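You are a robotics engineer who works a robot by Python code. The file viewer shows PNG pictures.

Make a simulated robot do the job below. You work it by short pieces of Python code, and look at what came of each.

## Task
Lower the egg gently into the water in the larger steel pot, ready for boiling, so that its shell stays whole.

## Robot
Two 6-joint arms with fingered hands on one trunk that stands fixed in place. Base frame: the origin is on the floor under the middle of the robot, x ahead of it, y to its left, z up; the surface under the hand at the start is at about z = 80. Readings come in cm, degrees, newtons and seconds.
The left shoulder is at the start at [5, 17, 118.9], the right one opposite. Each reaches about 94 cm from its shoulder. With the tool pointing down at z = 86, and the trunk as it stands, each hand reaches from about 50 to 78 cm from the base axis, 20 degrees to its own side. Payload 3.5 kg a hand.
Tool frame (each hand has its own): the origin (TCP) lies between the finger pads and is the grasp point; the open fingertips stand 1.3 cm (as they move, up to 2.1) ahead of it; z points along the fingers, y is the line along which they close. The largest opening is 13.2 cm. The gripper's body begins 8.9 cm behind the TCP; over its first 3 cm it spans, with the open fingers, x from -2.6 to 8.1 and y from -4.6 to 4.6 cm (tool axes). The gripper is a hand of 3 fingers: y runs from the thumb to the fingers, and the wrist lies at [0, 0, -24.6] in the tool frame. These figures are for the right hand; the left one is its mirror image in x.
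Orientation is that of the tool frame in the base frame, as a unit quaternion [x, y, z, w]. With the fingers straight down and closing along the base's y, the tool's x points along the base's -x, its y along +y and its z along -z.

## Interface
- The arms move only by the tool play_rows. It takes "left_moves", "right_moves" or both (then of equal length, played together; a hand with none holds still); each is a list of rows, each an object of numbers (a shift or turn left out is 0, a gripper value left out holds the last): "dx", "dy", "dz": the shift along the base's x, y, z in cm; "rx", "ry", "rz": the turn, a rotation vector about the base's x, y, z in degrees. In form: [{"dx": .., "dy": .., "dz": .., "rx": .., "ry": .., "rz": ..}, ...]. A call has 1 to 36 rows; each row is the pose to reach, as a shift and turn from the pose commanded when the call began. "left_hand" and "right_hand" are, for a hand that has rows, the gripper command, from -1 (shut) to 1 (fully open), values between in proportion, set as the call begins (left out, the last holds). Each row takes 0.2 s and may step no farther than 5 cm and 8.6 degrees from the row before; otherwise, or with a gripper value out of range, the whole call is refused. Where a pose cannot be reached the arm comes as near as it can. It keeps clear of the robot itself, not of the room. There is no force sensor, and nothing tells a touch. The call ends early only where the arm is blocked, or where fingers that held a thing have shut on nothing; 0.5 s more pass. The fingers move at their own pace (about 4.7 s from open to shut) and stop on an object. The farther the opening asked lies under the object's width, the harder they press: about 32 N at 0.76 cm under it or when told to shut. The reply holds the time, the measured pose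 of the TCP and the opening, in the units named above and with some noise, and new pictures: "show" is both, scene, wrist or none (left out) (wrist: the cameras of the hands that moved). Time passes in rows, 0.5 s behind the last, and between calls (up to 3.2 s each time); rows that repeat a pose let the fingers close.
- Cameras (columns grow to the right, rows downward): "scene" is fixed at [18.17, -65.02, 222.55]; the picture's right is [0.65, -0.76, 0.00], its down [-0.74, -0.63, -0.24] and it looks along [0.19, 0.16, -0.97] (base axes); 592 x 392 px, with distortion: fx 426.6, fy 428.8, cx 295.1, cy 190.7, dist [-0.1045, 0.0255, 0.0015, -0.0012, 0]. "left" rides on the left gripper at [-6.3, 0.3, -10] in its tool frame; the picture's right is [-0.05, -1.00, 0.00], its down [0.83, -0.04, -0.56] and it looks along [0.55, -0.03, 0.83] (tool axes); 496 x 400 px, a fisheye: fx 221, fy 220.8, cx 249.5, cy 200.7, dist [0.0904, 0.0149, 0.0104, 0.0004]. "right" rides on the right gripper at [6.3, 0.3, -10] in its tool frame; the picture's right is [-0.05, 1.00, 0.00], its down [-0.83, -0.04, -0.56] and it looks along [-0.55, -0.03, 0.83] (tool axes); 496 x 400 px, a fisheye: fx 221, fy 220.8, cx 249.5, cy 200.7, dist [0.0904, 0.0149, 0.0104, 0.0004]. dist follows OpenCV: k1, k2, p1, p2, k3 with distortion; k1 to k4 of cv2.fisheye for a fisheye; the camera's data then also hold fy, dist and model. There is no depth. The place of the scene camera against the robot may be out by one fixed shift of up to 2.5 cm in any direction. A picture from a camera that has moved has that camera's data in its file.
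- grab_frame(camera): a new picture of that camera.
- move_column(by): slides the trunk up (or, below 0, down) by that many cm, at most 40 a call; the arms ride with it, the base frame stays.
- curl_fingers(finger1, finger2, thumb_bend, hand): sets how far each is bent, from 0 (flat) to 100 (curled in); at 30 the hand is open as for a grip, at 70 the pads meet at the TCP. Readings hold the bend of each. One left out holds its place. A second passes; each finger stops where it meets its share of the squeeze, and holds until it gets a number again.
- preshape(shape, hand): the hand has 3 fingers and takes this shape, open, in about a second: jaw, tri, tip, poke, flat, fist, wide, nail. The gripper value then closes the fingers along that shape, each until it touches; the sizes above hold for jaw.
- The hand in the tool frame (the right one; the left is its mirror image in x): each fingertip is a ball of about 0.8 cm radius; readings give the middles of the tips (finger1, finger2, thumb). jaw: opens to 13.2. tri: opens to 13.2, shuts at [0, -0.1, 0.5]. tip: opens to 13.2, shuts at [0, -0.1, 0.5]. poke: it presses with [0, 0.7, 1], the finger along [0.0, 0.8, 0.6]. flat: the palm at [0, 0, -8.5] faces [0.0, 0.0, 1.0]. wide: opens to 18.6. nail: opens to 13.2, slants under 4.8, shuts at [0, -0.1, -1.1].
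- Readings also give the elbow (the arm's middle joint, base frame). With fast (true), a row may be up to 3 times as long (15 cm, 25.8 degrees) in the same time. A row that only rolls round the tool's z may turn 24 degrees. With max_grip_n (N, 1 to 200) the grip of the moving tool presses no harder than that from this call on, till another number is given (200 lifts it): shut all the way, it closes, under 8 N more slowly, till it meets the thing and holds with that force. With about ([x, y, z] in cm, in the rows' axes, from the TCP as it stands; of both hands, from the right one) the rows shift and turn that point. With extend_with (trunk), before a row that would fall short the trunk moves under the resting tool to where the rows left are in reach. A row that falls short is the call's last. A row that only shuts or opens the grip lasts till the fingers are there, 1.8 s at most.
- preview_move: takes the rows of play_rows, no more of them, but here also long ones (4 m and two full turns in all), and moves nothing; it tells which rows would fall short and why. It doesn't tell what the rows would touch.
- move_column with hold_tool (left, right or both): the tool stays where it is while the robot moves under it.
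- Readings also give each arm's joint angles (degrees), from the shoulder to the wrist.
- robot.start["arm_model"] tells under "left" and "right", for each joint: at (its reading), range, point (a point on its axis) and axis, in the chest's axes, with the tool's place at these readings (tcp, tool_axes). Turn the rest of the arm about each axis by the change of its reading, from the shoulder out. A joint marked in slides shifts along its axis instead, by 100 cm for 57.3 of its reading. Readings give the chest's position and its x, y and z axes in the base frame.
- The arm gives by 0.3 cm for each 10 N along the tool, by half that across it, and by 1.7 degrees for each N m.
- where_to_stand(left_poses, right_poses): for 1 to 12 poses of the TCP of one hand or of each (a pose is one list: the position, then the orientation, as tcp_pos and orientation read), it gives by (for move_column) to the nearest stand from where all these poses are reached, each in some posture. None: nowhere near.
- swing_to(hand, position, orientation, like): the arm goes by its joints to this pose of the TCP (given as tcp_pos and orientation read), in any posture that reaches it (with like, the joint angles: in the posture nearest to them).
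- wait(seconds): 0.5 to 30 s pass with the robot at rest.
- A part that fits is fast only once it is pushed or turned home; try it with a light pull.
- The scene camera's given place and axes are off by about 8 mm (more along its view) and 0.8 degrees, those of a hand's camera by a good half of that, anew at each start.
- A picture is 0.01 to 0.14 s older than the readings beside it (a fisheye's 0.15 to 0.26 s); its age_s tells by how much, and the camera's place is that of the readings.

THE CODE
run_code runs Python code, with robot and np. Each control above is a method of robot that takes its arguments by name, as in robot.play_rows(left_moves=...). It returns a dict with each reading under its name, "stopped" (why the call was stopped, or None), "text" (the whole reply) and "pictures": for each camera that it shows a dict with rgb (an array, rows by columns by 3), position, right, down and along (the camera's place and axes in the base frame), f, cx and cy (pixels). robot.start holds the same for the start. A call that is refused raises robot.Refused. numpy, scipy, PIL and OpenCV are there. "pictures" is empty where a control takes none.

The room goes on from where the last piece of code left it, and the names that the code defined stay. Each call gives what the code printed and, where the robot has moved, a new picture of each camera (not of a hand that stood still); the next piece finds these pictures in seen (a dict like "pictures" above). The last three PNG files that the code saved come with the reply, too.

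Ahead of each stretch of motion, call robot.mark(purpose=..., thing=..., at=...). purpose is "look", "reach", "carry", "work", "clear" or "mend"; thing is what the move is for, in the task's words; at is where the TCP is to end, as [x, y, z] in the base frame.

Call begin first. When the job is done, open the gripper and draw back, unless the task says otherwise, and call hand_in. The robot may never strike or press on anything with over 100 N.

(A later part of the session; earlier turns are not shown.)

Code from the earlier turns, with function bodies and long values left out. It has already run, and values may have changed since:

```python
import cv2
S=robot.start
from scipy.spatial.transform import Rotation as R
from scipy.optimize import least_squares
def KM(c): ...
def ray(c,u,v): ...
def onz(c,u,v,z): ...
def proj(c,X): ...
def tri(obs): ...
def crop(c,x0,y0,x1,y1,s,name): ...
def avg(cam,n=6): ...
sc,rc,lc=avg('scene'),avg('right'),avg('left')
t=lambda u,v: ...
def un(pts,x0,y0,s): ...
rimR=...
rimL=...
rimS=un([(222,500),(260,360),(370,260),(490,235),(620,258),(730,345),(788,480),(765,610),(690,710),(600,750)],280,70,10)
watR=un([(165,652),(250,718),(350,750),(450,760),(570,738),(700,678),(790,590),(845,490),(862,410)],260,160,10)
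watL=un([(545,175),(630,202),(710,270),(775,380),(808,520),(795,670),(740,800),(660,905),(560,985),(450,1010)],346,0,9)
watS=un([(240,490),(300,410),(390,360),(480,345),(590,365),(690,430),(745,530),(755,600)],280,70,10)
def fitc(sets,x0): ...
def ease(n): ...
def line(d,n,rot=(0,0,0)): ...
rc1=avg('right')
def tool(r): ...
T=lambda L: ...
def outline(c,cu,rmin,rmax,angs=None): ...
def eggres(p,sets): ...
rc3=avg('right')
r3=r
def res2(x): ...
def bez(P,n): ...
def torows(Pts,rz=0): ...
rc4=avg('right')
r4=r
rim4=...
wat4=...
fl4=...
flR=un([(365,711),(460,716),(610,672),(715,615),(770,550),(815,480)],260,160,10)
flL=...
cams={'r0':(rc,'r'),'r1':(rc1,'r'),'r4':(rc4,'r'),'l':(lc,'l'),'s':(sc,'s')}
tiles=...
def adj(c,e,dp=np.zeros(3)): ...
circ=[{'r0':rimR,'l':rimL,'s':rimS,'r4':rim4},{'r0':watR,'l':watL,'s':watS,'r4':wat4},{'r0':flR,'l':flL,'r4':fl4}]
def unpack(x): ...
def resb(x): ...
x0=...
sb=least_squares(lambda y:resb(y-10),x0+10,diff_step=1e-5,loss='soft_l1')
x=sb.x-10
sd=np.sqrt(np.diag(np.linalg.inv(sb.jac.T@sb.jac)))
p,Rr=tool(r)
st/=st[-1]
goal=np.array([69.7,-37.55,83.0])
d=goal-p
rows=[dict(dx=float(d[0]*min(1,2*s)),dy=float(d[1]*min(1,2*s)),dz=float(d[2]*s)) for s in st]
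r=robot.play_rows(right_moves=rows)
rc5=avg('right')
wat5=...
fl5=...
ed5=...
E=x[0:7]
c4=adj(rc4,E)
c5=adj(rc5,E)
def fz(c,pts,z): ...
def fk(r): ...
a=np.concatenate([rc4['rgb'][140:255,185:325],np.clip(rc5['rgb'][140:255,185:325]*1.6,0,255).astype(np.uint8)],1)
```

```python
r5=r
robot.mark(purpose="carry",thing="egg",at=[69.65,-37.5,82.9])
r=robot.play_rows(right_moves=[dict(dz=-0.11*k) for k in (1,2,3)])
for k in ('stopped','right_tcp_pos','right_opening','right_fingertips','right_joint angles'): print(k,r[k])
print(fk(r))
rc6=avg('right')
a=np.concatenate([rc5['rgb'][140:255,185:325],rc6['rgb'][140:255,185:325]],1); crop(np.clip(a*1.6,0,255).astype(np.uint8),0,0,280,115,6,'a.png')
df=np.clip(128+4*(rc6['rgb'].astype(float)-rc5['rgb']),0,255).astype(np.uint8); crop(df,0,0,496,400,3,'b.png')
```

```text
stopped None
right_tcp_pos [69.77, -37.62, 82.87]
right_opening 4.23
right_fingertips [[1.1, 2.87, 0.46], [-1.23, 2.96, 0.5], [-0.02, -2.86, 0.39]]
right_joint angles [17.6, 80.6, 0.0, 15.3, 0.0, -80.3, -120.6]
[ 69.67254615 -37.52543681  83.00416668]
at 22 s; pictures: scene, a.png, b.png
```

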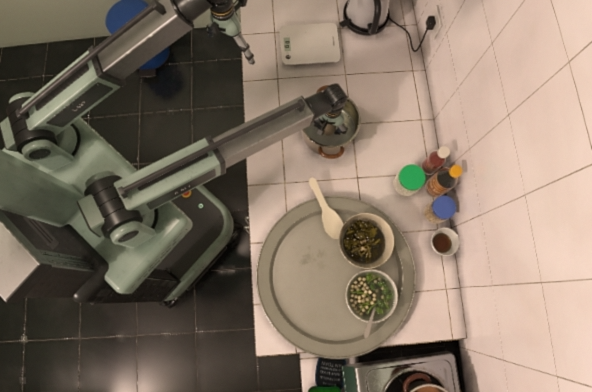

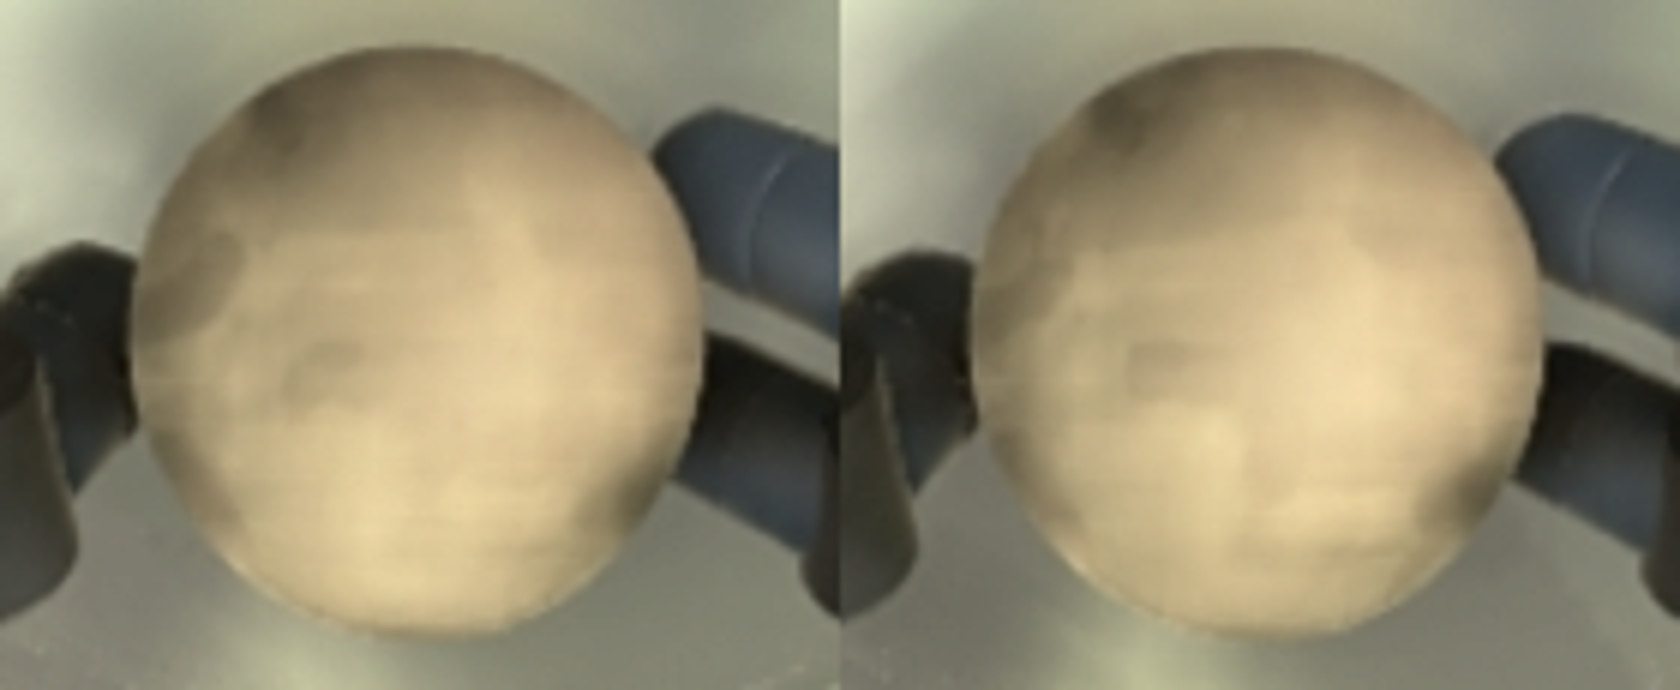

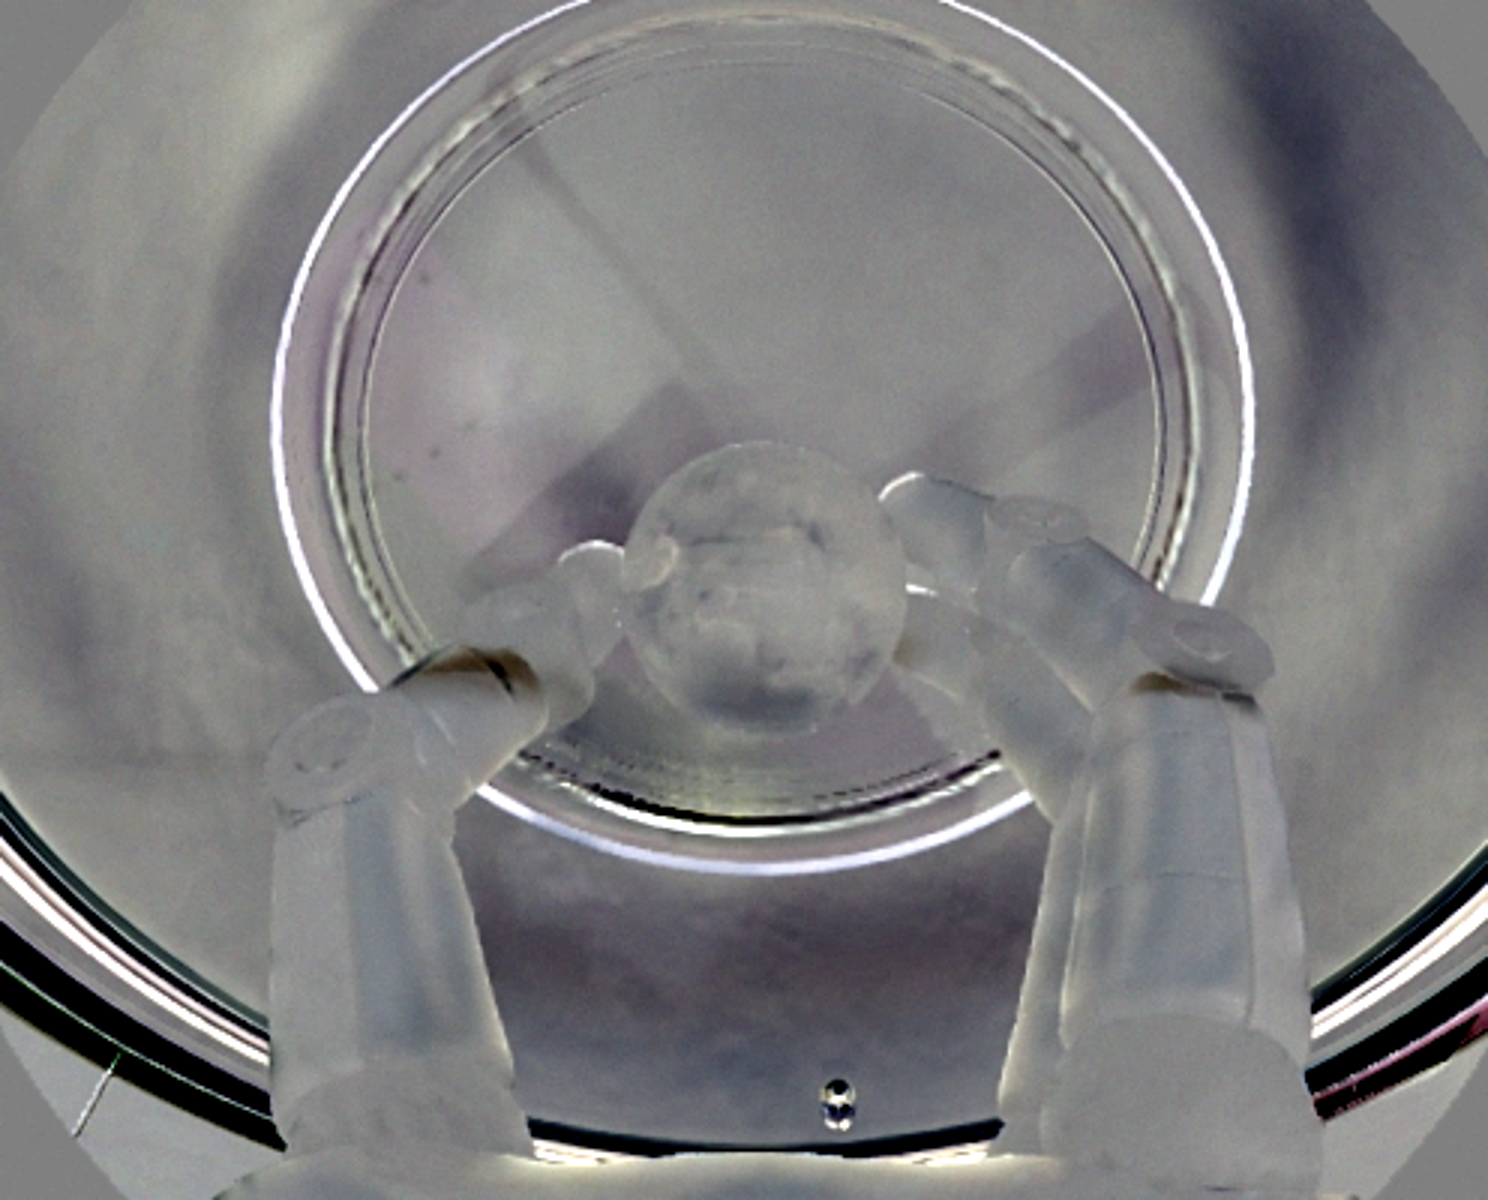

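```python
robot.mark(purpose="clear",thing="egg",at=[69.7,-37.55,82.8])
r=robot.play_rows(right_moves=[dict(dz=-0.12)],right_hand=0.05)
for k in ('stopped','right_tcp_pos','right_opening','right_fingertips'): print(k,r[k])
rc7=avg('right'); crop(np.clip(rc7['rgb']*1.4,0,255).astype(np.uint8),0,0,496,400,3,'a.png')
```

```text
stopped None
right_tcp_pos [69.52, -37.46, 82.74]
right_opening 6.56
right_fingertips [[1.25, 4.08, 0.48], [-1.19, 4.04, 0.47], [0.01, -4.22, 0.32]]
at 23 s; pictures: scene, right, a.png
```

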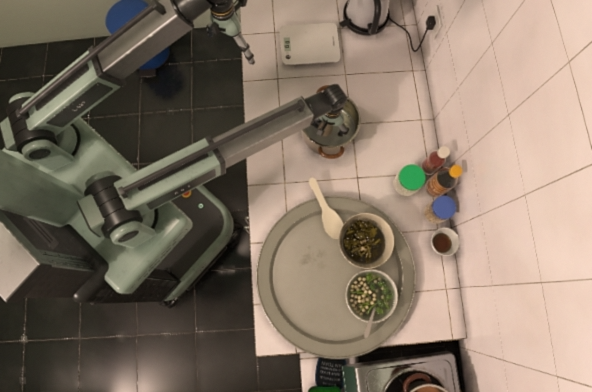

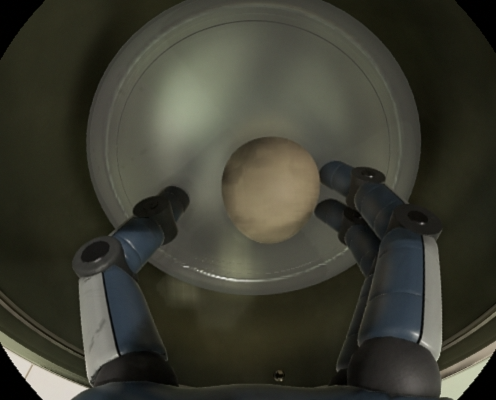

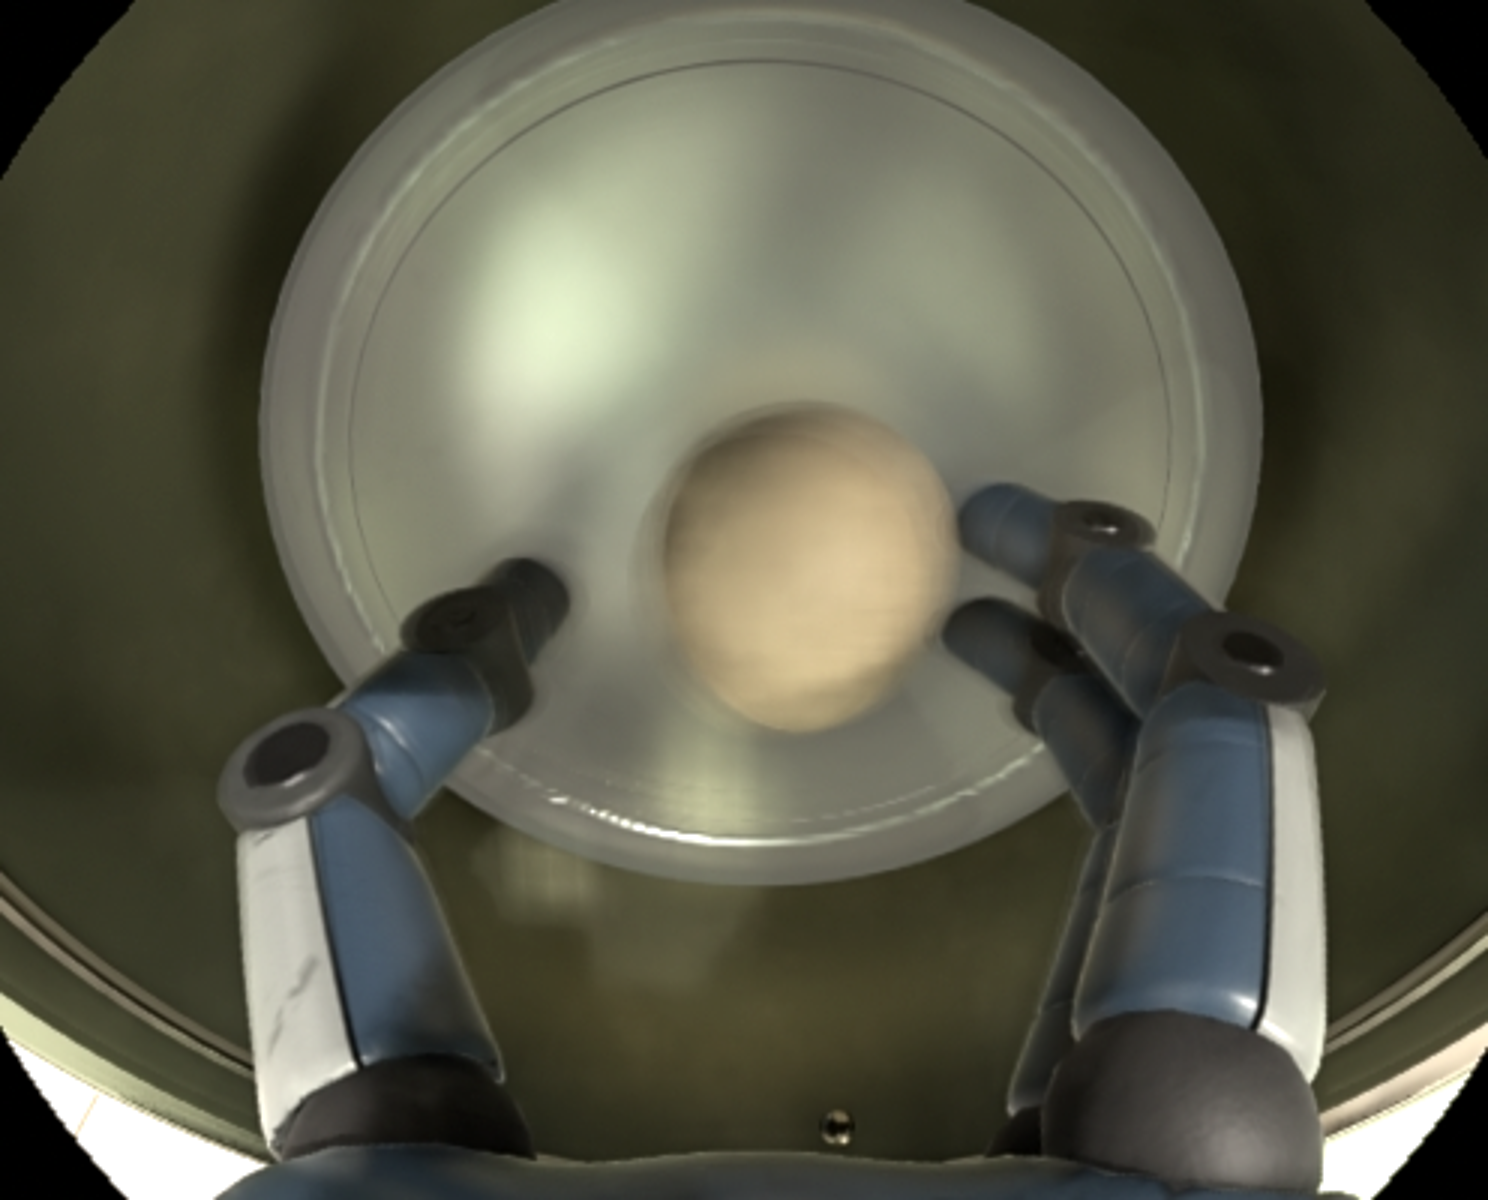

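```python
robot.mark(purpose="clear",thing="egg",at=[58,-43,108])
e=ease(10)
rows=[dict(dx=-0.13*min(1,(i+1)/2),dy=0.55*min(1,(i+1)/2),dz=float(14*s)) for i,s in enumerate(e)]
r=robot.play_rows(right_moves=rows,show='wrist'); print(r['stopped'],r['right_tcp_pos'])
crop(r['pictures']['right'],110,0,390,260,4,'a.png')
if r['stopped'] is None:
    r=robot.play_rows(right_moves=line(np.array([58,-43,108])-r['right_tcp_pos'],9),right_hand=1); print(r['text'])
crop(robot.grab_frame(camera='left')['pictures']['left'],346,0,496,140,8,'b.png')
crop(robot.grab_frame(camera='right')['pictures']['right'],190,80,370,260,6,'c.png')
```

```text
None [69.55, -37.06, 96.66]
clock: 27.7
left_tcp_pos: [58.72, -7.68, 117.3]
left_orientation: [0.001, 1.0, 0.002, 0.0]
left_opening: 13.19
left_shape: jaw
left_bend: [30.0, 30.0, 30.0]
left_fingertips: [[-1.18, 7.45, 0.54], [1.19, 7.46, 0.48], [-0.04, -7.47, 0.35]]
left_joint angles: [-24.7, 111.4, 0.0, 12.3, 0.0, -111.4, 114.7]
left_elbow: [50.19, -3.74, 138.57]
right_tcp_pos: [57.89, -42.98, 108.16]
right_orientation: [-0.113, 0.994, -0.002, 0.002]
right_opening: 13.2
right_shape: jaw
right_bend: [30.0, 30.0, 30.0]
right_fingertips: [[1.21, 7.42, 0.56], [-1.24, 7.35, 0.52], [0.0, -7.43, 0.44]]
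right_joint angles: [26.1, 103.3, 0.0, 10.6, 0.1, -103.1, -129.1]
right_elbow: [49.04, -38.85, 130.29]
right joints allow a turn about the tool's z of: [300.0, -40.0]
trunk travel left (down, up): [-67.4, 3.6]
chest position: [-0.06, -0.07, 118.8]
chest axes: [[1.0, 0.0, -0.0002], [0.0, 1.0, 0.0006], [0.0002, -0.0006, 1.0]]
at 28 s; pictures: scene, right, a.png, b.png, c.png
```

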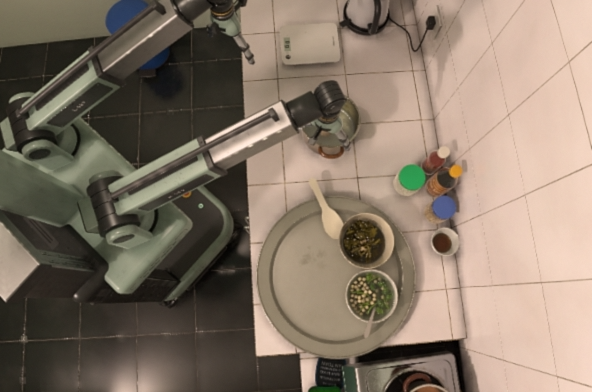

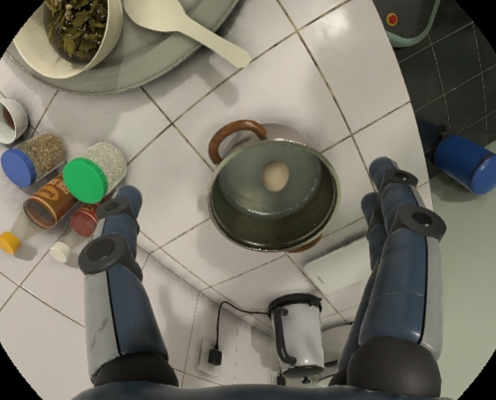

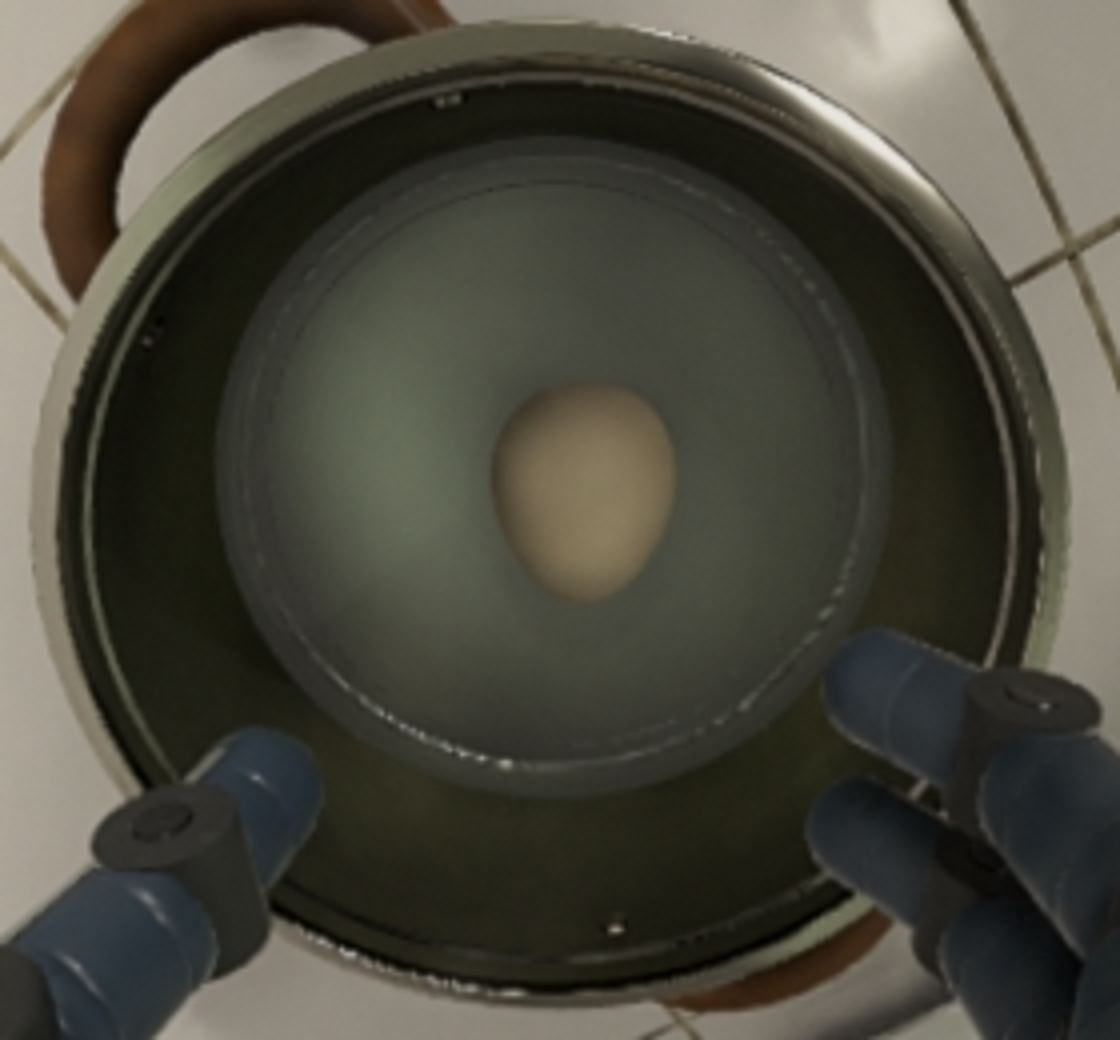

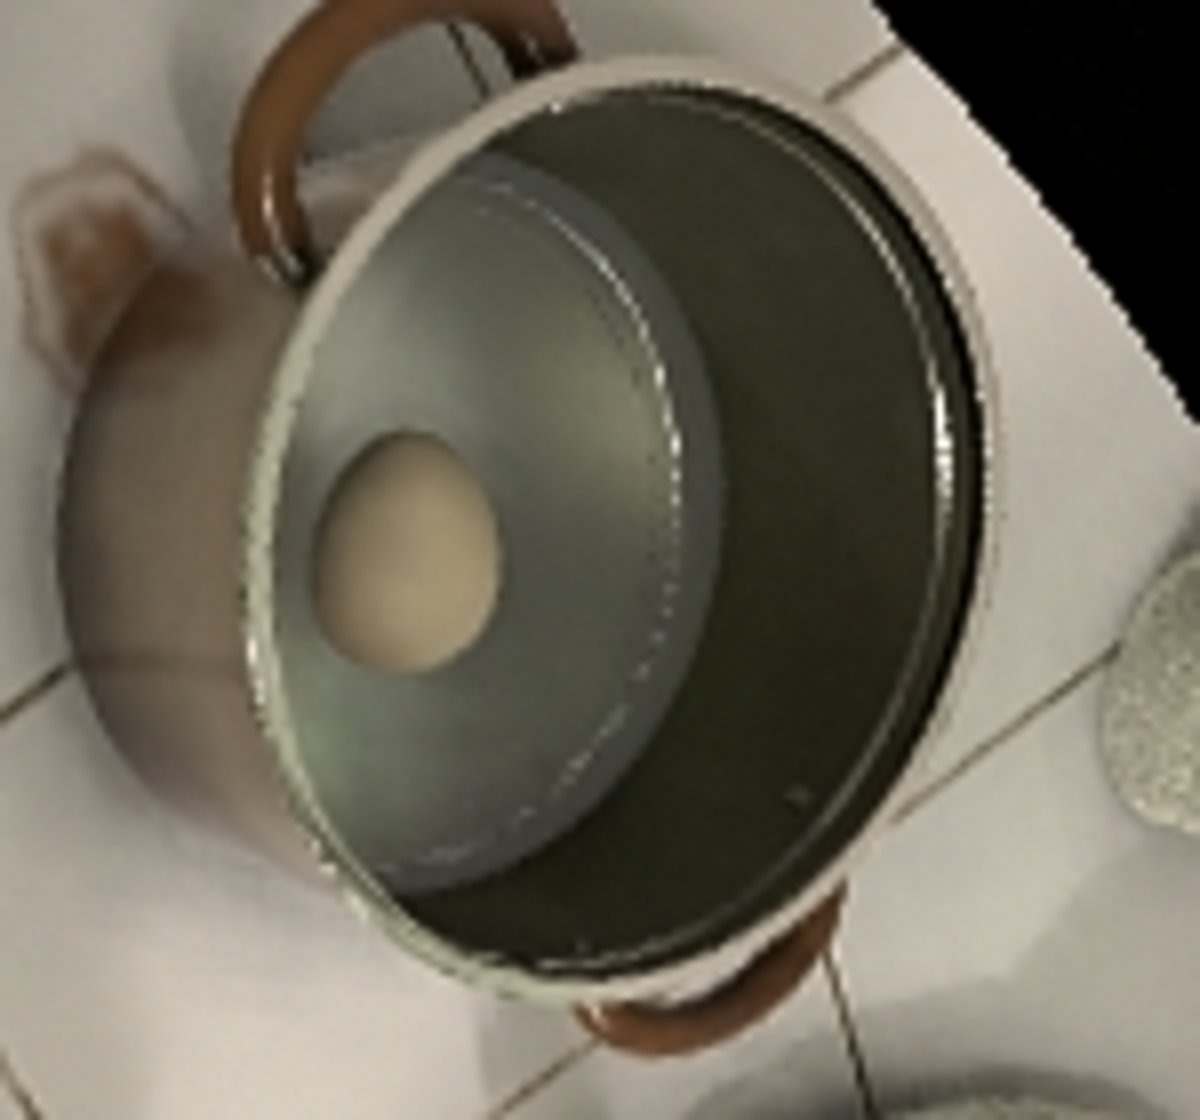

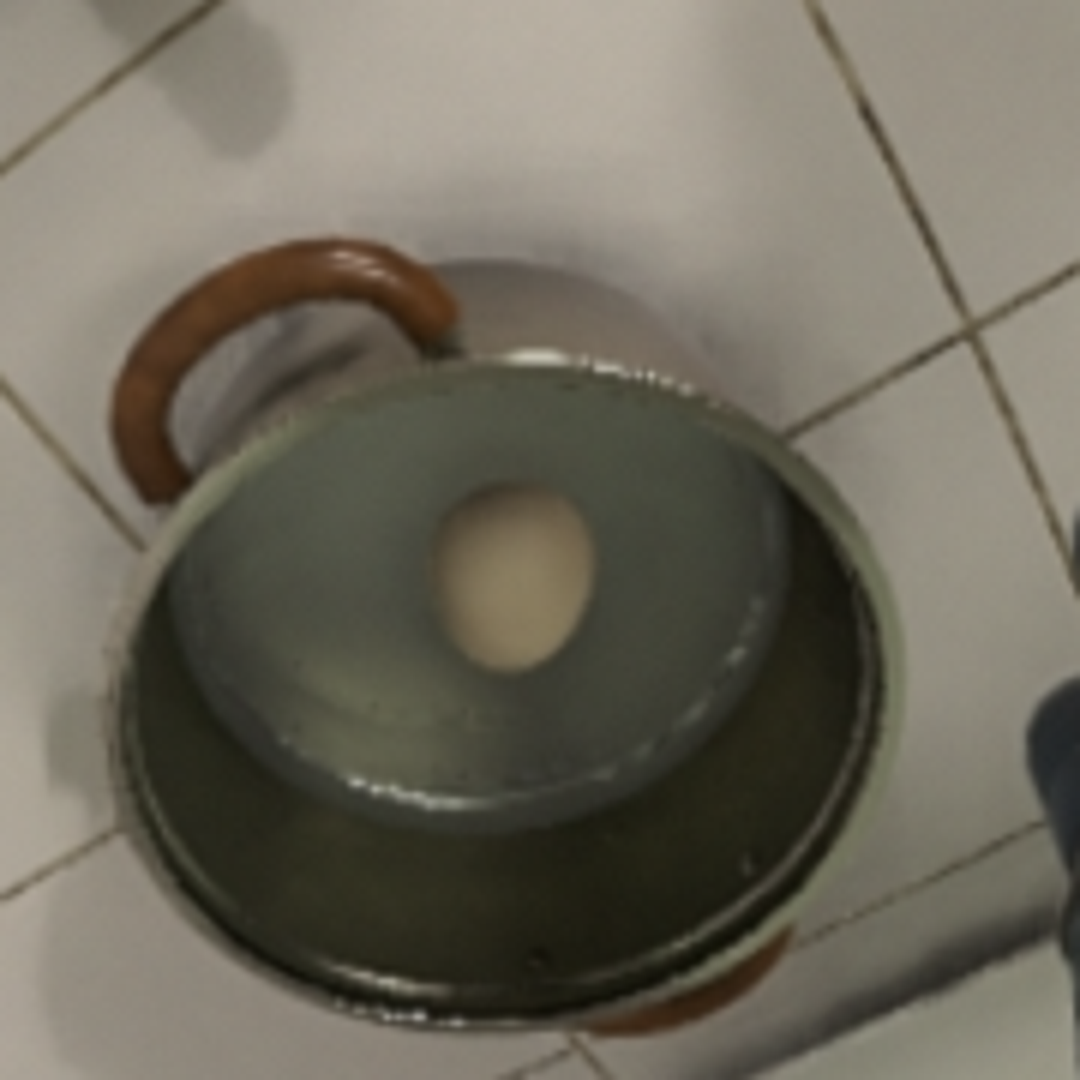

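Request:
hand_in()

```text
Handed in.
```

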